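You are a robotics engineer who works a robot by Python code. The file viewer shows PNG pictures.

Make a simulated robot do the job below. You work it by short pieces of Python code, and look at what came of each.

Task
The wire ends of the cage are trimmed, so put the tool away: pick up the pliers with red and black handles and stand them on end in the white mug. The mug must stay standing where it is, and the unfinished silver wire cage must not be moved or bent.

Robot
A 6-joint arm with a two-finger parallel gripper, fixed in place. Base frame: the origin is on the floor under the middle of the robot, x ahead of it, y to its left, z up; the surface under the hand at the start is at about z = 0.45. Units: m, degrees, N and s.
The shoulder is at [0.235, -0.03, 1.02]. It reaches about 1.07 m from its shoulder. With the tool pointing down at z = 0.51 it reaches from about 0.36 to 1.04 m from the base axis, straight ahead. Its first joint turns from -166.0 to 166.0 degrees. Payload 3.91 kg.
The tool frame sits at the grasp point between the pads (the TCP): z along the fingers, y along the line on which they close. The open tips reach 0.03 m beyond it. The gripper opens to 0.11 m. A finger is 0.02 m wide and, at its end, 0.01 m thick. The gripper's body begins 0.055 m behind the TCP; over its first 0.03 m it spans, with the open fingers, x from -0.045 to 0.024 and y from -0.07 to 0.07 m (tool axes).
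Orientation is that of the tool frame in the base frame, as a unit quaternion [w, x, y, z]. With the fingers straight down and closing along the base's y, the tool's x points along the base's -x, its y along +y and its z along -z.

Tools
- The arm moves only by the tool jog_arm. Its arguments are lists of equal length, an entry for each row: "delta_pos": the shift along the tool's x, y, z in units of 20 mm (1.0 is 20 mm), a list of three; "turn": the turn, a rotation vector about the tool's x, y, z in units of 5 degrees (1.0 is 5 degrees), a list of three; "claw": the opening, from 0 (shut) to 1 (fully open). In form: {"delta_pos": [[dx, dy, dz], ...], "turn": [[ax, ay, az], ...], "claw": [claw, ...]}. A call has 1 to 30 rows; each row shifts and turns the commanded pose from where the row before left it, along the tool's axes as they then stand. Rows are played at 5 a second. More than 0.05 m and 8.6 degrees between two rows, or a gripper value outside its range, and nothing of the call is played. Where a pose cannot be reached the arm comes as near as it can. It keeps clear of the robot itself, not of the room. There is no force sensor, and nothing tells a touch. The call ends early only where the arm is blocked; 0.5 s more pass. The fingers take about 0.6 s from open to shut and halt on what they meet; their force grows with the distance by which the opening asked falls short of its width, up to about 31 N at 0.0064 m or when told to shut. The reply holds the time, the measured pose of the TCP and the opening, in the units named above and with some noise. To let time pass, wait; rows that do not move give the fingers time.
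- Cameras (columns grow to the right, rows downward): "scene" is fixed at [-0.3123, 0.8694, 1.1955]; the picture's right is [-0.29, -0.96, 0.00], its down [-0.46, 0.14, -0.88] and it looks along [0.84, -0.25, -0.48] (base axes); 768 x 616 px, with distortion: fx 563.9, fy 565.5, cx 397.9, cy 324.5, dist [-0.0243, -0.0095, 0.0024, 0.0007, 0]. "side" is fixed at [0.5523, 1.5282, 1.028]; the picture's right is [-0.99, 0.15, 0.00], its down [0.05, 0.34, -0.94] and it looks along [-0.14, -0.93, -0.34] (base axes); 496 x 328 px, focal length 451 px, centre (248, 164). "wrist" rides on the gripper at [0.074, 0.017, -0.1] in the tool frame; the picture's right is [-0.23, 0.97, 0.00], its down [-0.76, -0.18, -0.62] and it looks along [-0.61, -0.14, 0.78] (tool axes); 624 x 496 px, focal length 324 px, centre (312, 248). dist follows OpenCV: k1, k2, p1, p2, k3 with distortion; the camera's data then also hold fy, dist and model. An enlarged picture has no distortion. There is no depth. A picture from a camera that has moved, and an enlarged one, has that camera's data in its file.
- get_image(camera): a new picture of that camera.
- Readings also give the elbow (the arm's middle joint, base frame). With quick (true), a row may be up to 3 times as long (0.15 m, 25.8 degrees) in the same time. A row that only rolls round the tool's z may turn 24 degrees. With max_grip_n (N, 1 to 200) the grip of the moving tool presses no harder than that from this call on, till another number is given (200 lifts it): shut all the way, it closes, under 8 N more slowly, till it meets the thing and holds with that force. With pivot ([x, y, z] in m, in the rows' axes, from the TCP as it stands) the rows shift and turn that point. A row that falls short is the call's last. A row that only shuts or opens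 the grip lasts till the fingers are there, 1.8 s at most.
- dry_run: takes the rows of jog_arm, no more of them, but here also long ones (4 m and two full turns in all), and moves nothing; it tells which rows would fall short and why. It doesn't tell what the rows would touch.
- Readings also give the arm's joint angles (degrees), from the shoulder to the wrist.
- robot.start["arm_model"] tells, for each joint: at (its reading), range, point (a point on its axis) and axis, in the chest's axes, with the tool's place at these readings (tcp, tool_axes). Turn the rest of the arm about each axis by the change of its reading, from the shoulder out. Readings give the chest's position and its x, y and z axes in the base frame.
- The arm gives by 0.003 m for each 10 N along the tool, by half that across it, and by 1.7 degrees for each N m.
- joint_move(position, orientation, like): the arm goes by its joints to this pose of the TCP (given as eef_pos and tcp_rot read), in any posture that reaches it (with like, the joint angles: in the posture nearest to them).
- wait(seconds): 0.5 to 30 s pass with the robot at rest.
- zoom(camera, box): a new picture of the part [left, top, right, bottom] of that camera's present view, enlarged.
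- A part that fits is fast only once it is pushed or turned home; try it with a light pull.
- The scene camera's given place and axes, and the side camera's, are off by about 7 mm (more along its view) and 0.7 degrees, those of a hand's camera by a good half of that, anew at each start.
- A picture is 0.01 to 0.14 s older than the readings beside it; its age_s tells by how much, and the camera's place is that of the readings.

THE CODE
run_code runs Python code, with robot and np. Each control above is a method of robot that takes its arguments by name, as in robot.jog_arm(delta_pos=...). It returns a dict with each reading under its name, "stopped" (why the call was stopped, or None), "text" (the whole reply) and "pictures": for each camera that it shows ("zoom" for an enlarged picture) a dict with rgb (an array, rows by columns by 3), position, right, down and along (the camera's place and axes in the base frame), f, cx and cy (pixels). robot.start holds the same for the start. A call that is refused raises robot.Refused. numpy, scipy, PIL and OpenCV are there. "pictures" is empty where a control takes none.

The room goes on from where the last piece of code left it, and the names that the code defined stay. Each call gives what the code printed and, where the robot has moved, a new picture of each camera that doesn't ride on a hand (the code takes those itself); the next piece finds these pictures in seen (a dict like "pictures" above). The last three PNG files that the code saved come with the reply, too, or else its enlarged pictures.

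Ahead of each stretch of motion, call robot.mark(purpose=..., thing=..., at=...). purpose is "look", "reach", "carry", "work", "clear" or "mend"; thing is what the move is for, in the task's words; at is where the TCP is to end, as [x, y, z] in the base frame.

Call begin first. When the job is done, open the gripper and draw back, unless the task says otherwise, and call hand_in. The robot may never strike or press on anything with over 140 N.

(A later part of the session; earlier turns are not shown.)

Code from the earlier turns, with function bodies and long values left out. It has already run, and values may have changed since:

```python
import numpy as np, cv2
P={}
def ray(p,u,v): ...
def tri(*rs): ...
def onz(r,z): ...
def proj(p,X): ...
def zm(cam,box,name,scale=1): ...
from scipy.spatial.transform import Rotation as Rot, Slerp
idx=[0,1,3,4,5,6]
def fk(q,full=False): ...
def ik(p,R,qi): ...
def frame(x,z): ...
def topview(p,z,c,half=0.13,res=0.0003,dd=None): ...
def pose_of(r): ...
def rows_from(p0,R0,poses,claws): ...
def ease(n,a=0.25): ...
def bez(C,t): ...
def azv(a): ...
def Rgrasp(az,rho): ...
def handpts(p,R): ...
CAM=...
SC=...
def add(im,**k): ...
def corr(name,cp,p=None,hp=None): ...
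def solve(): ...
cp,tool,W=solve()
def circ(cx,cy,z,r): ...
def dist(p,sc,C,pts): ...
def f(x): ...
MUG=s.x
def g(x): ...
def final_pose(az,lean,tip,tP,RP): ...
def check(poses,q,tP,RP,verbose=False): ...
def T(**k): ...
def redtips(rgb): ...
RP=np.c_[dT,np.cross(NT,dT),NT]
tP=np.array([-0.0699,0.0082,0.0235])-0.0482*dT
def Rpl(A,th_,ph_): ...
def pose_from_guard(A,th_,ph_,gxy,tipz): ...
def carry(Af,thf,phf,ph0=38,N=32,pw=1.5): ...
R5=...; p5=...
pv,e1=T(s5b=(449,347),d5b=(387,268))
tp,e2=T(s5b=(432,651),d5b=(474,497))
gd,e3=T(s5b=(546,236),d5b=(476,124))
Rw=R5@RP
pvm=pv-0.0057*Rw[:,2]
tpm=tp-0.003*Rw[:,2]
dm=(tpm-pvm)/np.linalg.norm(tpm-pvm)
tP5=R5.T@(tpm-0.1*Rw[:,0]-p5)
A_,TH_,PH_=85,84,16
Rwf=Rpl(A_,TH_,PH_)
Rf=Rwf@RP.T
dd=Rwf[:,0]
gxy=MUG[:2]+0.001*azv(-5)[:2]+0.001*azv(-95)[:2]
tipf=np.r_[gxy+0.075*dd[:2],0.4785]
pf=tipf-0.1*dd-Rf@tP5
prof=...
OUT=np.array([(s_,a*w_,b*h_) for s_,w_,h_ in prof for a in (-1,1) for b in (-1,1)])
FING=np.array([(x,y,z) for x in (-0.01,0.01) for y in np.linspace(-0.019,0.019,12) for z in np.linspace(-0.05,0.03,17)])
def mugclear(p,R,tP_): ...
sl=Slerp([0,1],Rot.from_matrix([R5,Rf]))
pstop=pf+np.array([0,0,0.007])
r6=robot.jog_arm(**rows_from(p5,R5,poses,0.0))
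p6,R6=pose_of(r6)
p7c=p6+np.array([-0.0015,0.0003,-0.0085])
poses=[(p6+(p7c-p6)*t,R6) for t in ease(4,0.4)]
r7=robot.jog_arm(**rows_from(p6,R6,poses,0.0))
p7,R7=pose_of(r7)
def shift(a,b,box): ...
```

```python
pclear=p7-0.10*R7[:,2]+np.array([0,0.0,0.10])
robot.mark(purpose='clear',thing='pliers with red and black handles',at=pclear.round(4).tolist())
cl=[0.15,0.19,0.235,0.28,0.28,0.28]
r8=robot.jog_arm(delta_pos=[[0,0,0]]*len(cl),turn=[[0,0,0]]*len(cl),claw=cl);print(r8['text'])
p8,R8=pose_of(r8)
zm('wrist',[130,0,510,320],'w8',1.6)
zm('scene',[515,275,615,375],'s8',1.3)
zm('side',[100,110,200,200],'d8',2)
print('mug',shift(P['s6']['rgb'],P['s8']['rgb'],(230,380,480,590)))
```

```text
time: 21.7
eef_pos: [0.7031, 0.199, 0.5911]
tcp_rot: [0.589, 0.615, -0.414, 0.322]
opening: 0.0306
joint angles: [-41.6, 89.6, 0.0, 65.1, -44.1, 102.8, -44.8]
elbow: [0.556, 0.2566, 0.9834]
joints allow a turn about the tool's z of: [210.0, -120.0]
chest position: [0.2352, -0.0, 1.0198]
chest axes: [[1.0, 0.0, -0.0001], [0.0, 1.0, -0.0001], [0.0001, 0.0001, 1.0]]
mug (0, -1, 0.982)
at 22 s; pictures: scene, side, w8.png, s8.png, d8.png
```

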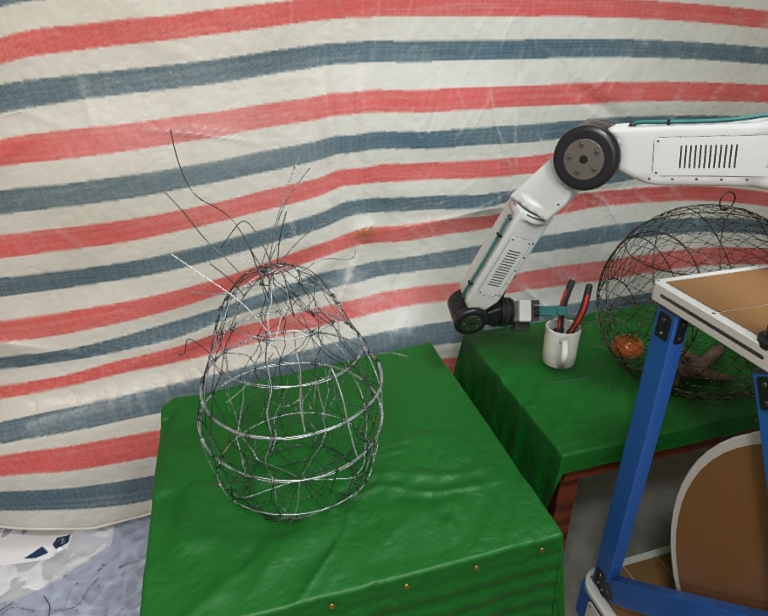

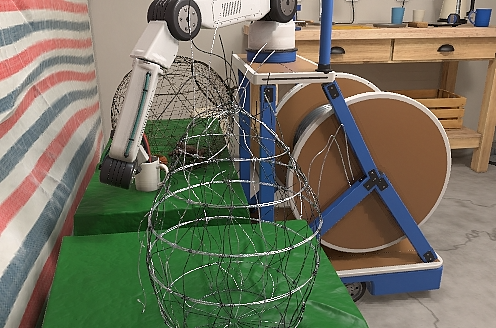

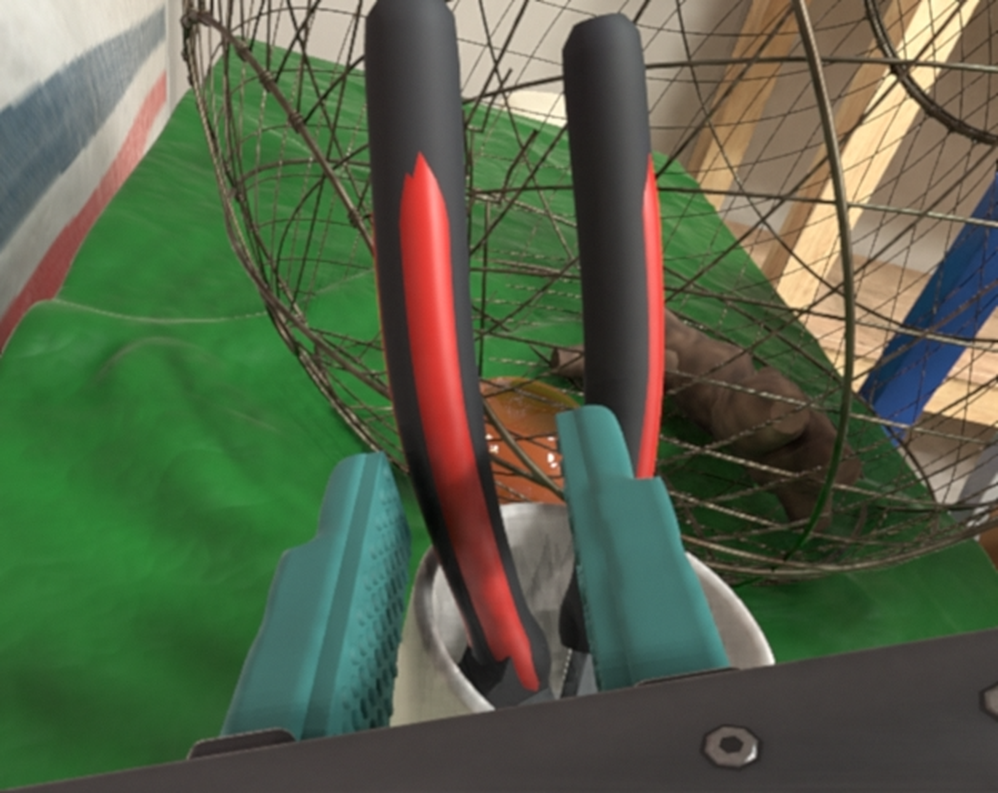

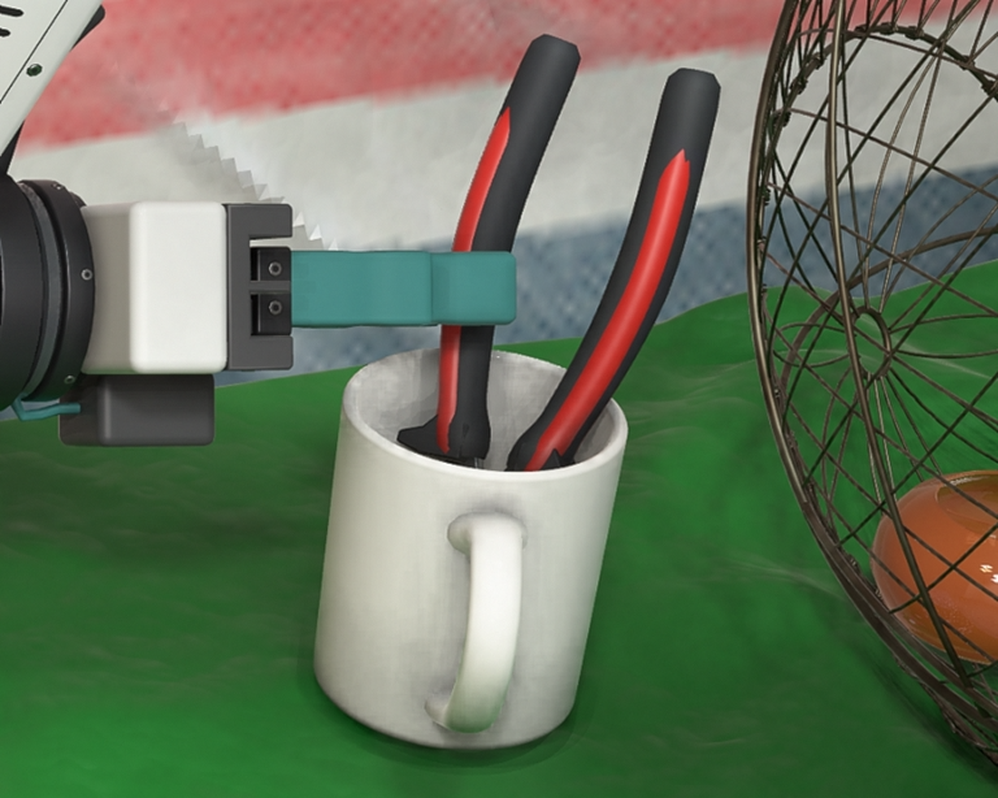

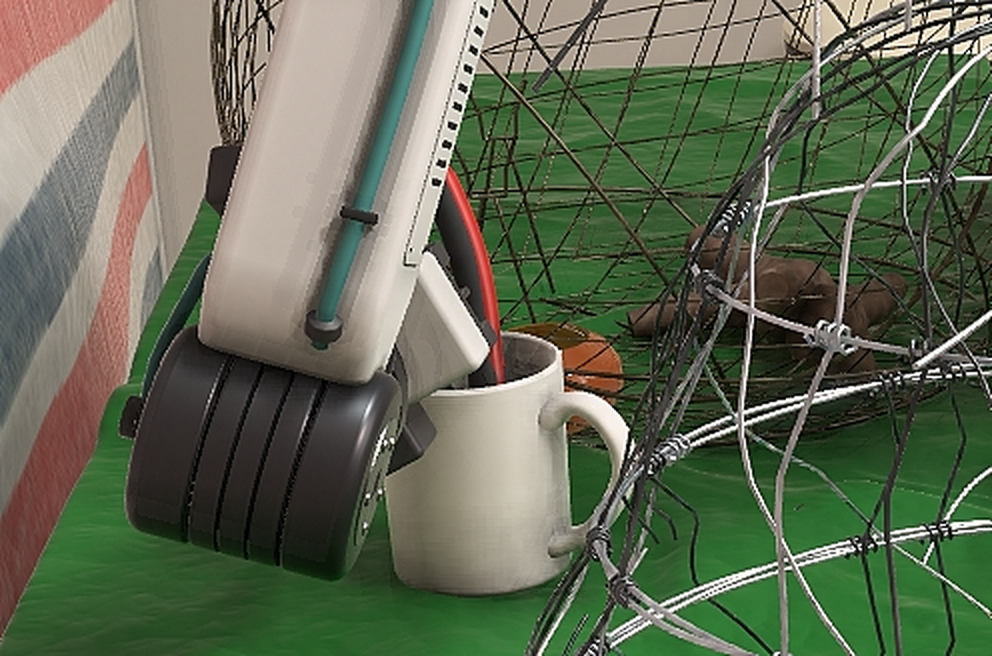

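```python
z_=R8[:,2];y_=R8[:,1]
pclear=p8-0.10*z_+np.array([0,0,0.08])
C=[p8,p8-0.045*z_-0.006*y_,p8-0.085*z_-0.004*y_,pclear]
ts=ease(12,0.45)
poses=[(bez(C,t),R8) for t in ts]
cl=[0.28,0.30,0.32,0.35,0.45,0.6,0.8,1,1,1,1,1]
for (p,R),c in zip(poses,cl): print(R8.T@(p-p8),c)
check(poses,np.array(r8['joint angles'])[idx],tP5,RP)
rows9=rows_from(p8,R8,poses,cl)
t=robot.dry_run(**rows9)['text'];print(t)
if 'every row is in reach' in t:
    robot.mark(purpose='clear',thing='pliers with red and black handles',at=pclear.round(4).tolist())
    r9=robot.jog_arm(**rows9);print(r9['text'])
    zm('wrist',[130,60,510,360],'w9',1.6)
    zm('scene',[515,275,615,375],'s9',1.3)
    zm('side',[100,110,200,200],'d9',2)
    print('mug',shift(P['s6']['rgb'],P['s9']['rgb'],(230,380,480,590)))
```

```text
[ 0.     -0.0003 -0.0024] 0.28
[ 0.     -0.0011 -0.0094] 0.3
[ 0.0002 -0.0021 -0.0202] 0.32
[ 0.0012 -0.0025 -0.0335] 0.35
[ 0.0038 -0.0017 -0.0481] 0.45
[ 0.0088  0.0008 -0.0622] 0.6
[ 0.0171  0.0055 -0.0754] 0.8
[ 0.029   0.0124 -0.087 ] 1
[ 0.0431  0.0207 -0.0963] 1
[ 0.0568  0.0286 -0.1029] 1
[ 0.067   0.0345 -0.1067] 1
[ 0.0707  0.0366 -0.1079] 1
 qend [-47.  85.  58. -42. 114. -51.] min [-47.  85.  53. -44. 103. -51.] max [-42.  92.  65. -42. 114. -45.] maxstep 2.5 travel [ 5. 10. 16.  2. 11.  6.]
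 xmax 0.808 dark 0.065 wires 0.229 hand z 0.52 ikerr 0.0
rows 12 max step 0.0188 max turn 0.0
every row is in reach
time: 24.4
eef_pos: [0.7145, 0.2994, 0.6825]
tcp_rot: [0.589, 0.616, -0.415, 0.32]
opening: 0.1096
joint angles: [-46.9, 84.8, 0.0, 57.3, -41.7, 113.7, -51.7]
elbow: [0.5288, 0.2871, 1.0149]
joints allow a turn about the tool's z of: [220.0, -120.0]
chest position: [0.2352, -0.0, 1.0198]
chest axes: [[1.0, 0.0, -0.0001], [0.0, 1.0, -0.0001], [0.0001, 0.0001, 1.0]]
mug (0, -1, 0.98)
at 24 s; pictures: scene, side, w9.png, s9.png, d9.png
```

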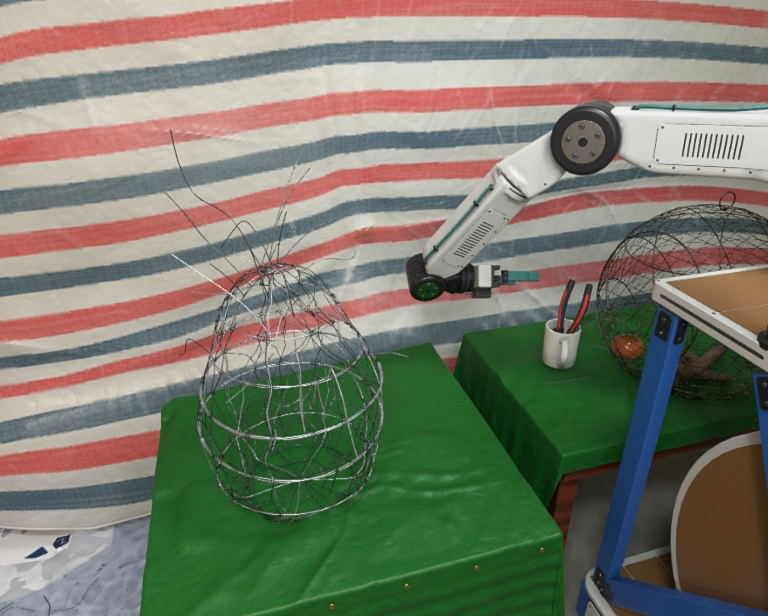

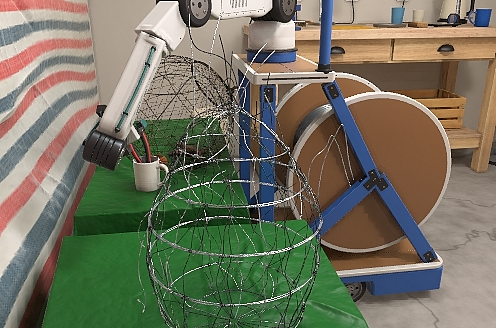

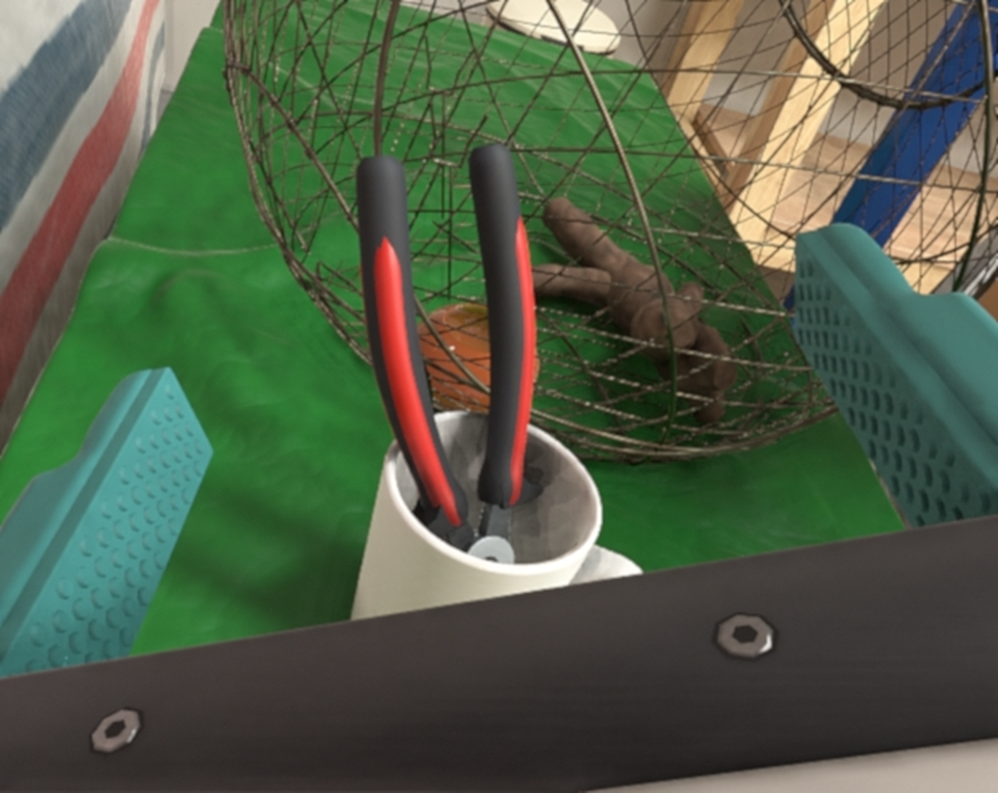

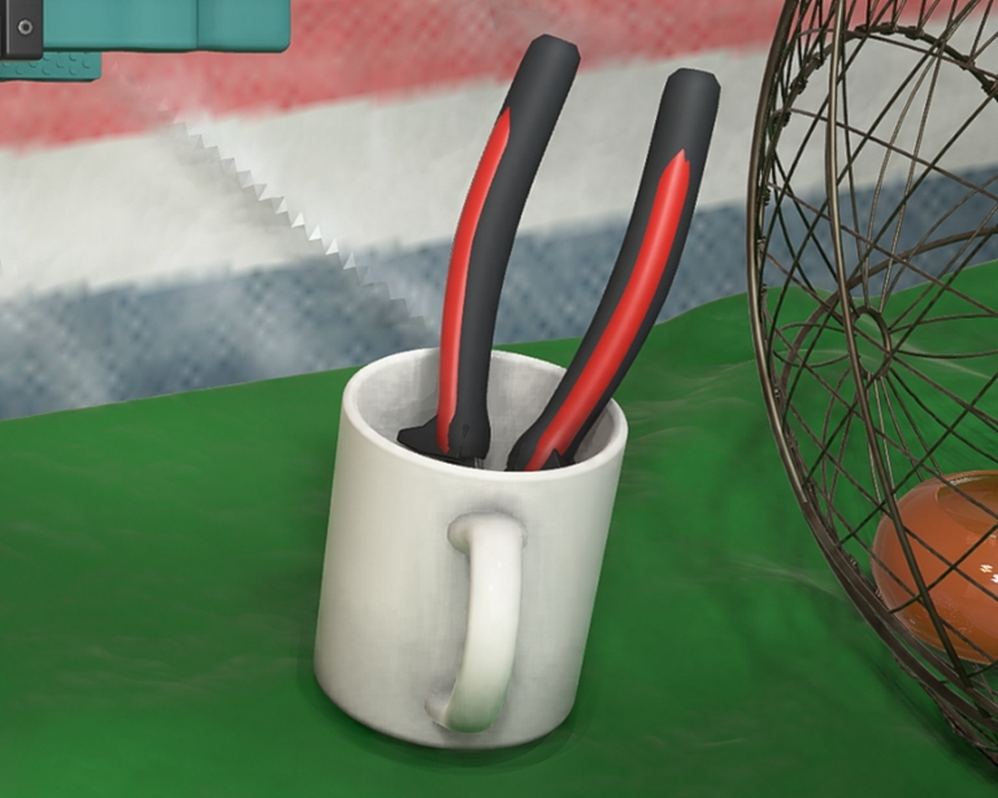

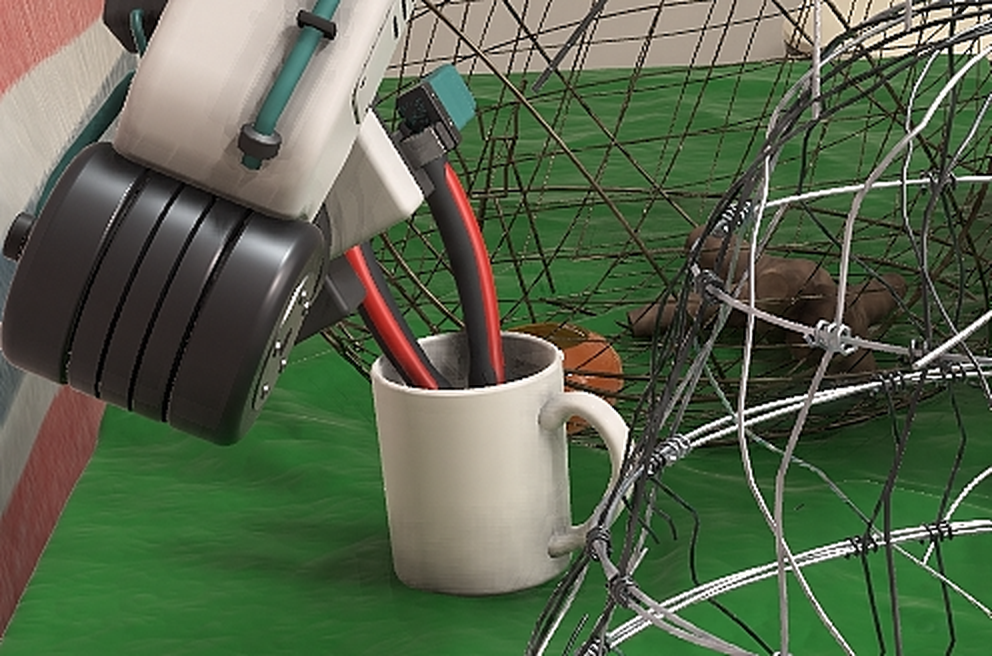

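```python
CAM.update(s9='scene',w9='wrist',d9='side');SC.update(s9=1.3,w9=1.6,d9=2)
rn_,e1=T(s9=(508,107),w9=(386,236));rf_,e2=T(s9=(683,149),w9=(521,219),d9=(447,163))
print(rn_,e1,rf_,e2,np.linalg.norm(rn_-rf_))
m=(rn_+rf_)/2;o,dv=ray(corr('w9',cp),491/1.6,558/1.6)
ts_=np.linspace(0.2,0.4,2001);X=o+ts_[:,None]*dv;err=np.abs(np.linalg.norm(X-rn_,axis=1)-0.1285)+np.abs(np.linalg.norm(X-rf_,axis=1)-0.1285)
pv_=X[err.argmin()];ax=(m-pv_)/np.linalg.norm(m-pv_);print(pv_,err.min(),'lean',np.degrees(np.arccos(ax[2])),'tip',pv_-0.052*ax)
zm('scene',[150,100,480,540],'cage_end')
for b in [(225,330,420,580),(170,30,400,240)]: print('cage',shift(P['cage_scene']['rgb'],P['cage_end']['rgb'],b))
zm('scene',[515,305,615,385],'mug_end');print('mug px',shift(P['mug_scene']['rgb'],P['mug_end']['rgb'],(200,260,500,500)),'px/mm',P['mug_end']['f']/1300)
```

```text
[0.7202 0.1535 0.6379] [0.0035, 0.0035] [0.6752 0.125  0.6383] [0.0014, 0.0039, 0.0025] 0.053249366578617195
[0.6585 0.1756 0.5273] 0.0054121108841080345 lean 25.78153208896018 tip [0.6419 0.191  0.4805]
cage (0, 0, 0.999)
cage (0, 0, 0.999)
mug px (-1, -1, 0.974) px/mm 3.311461538461538
at 24 s; pictures: cage_end.png, mug_end.png
```

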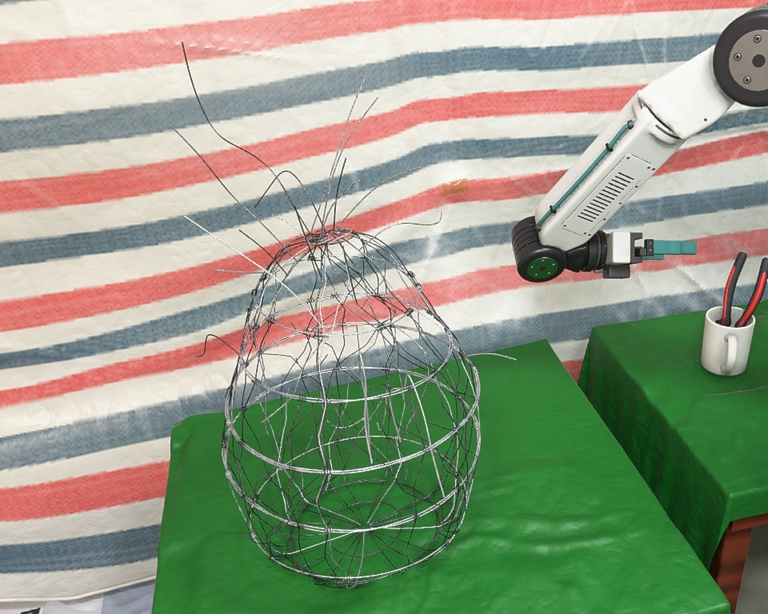

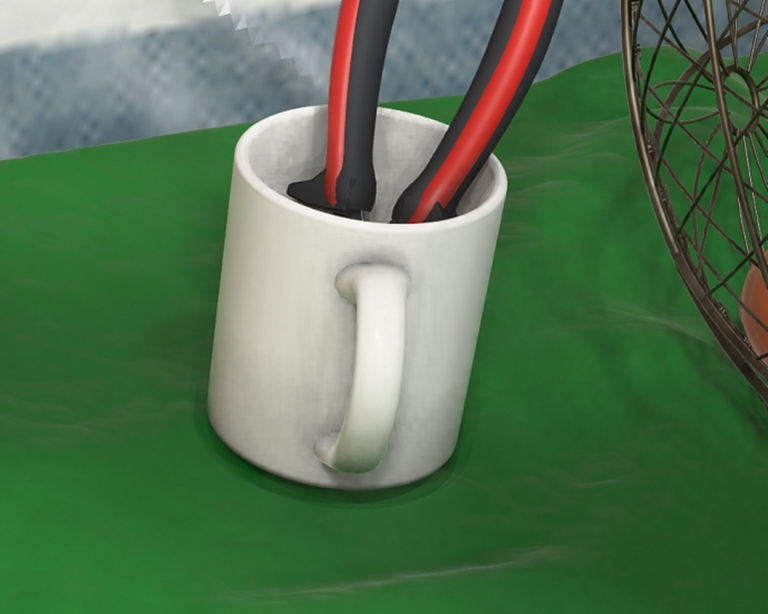

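Request:
hand_in()

```text
Handed in.
```

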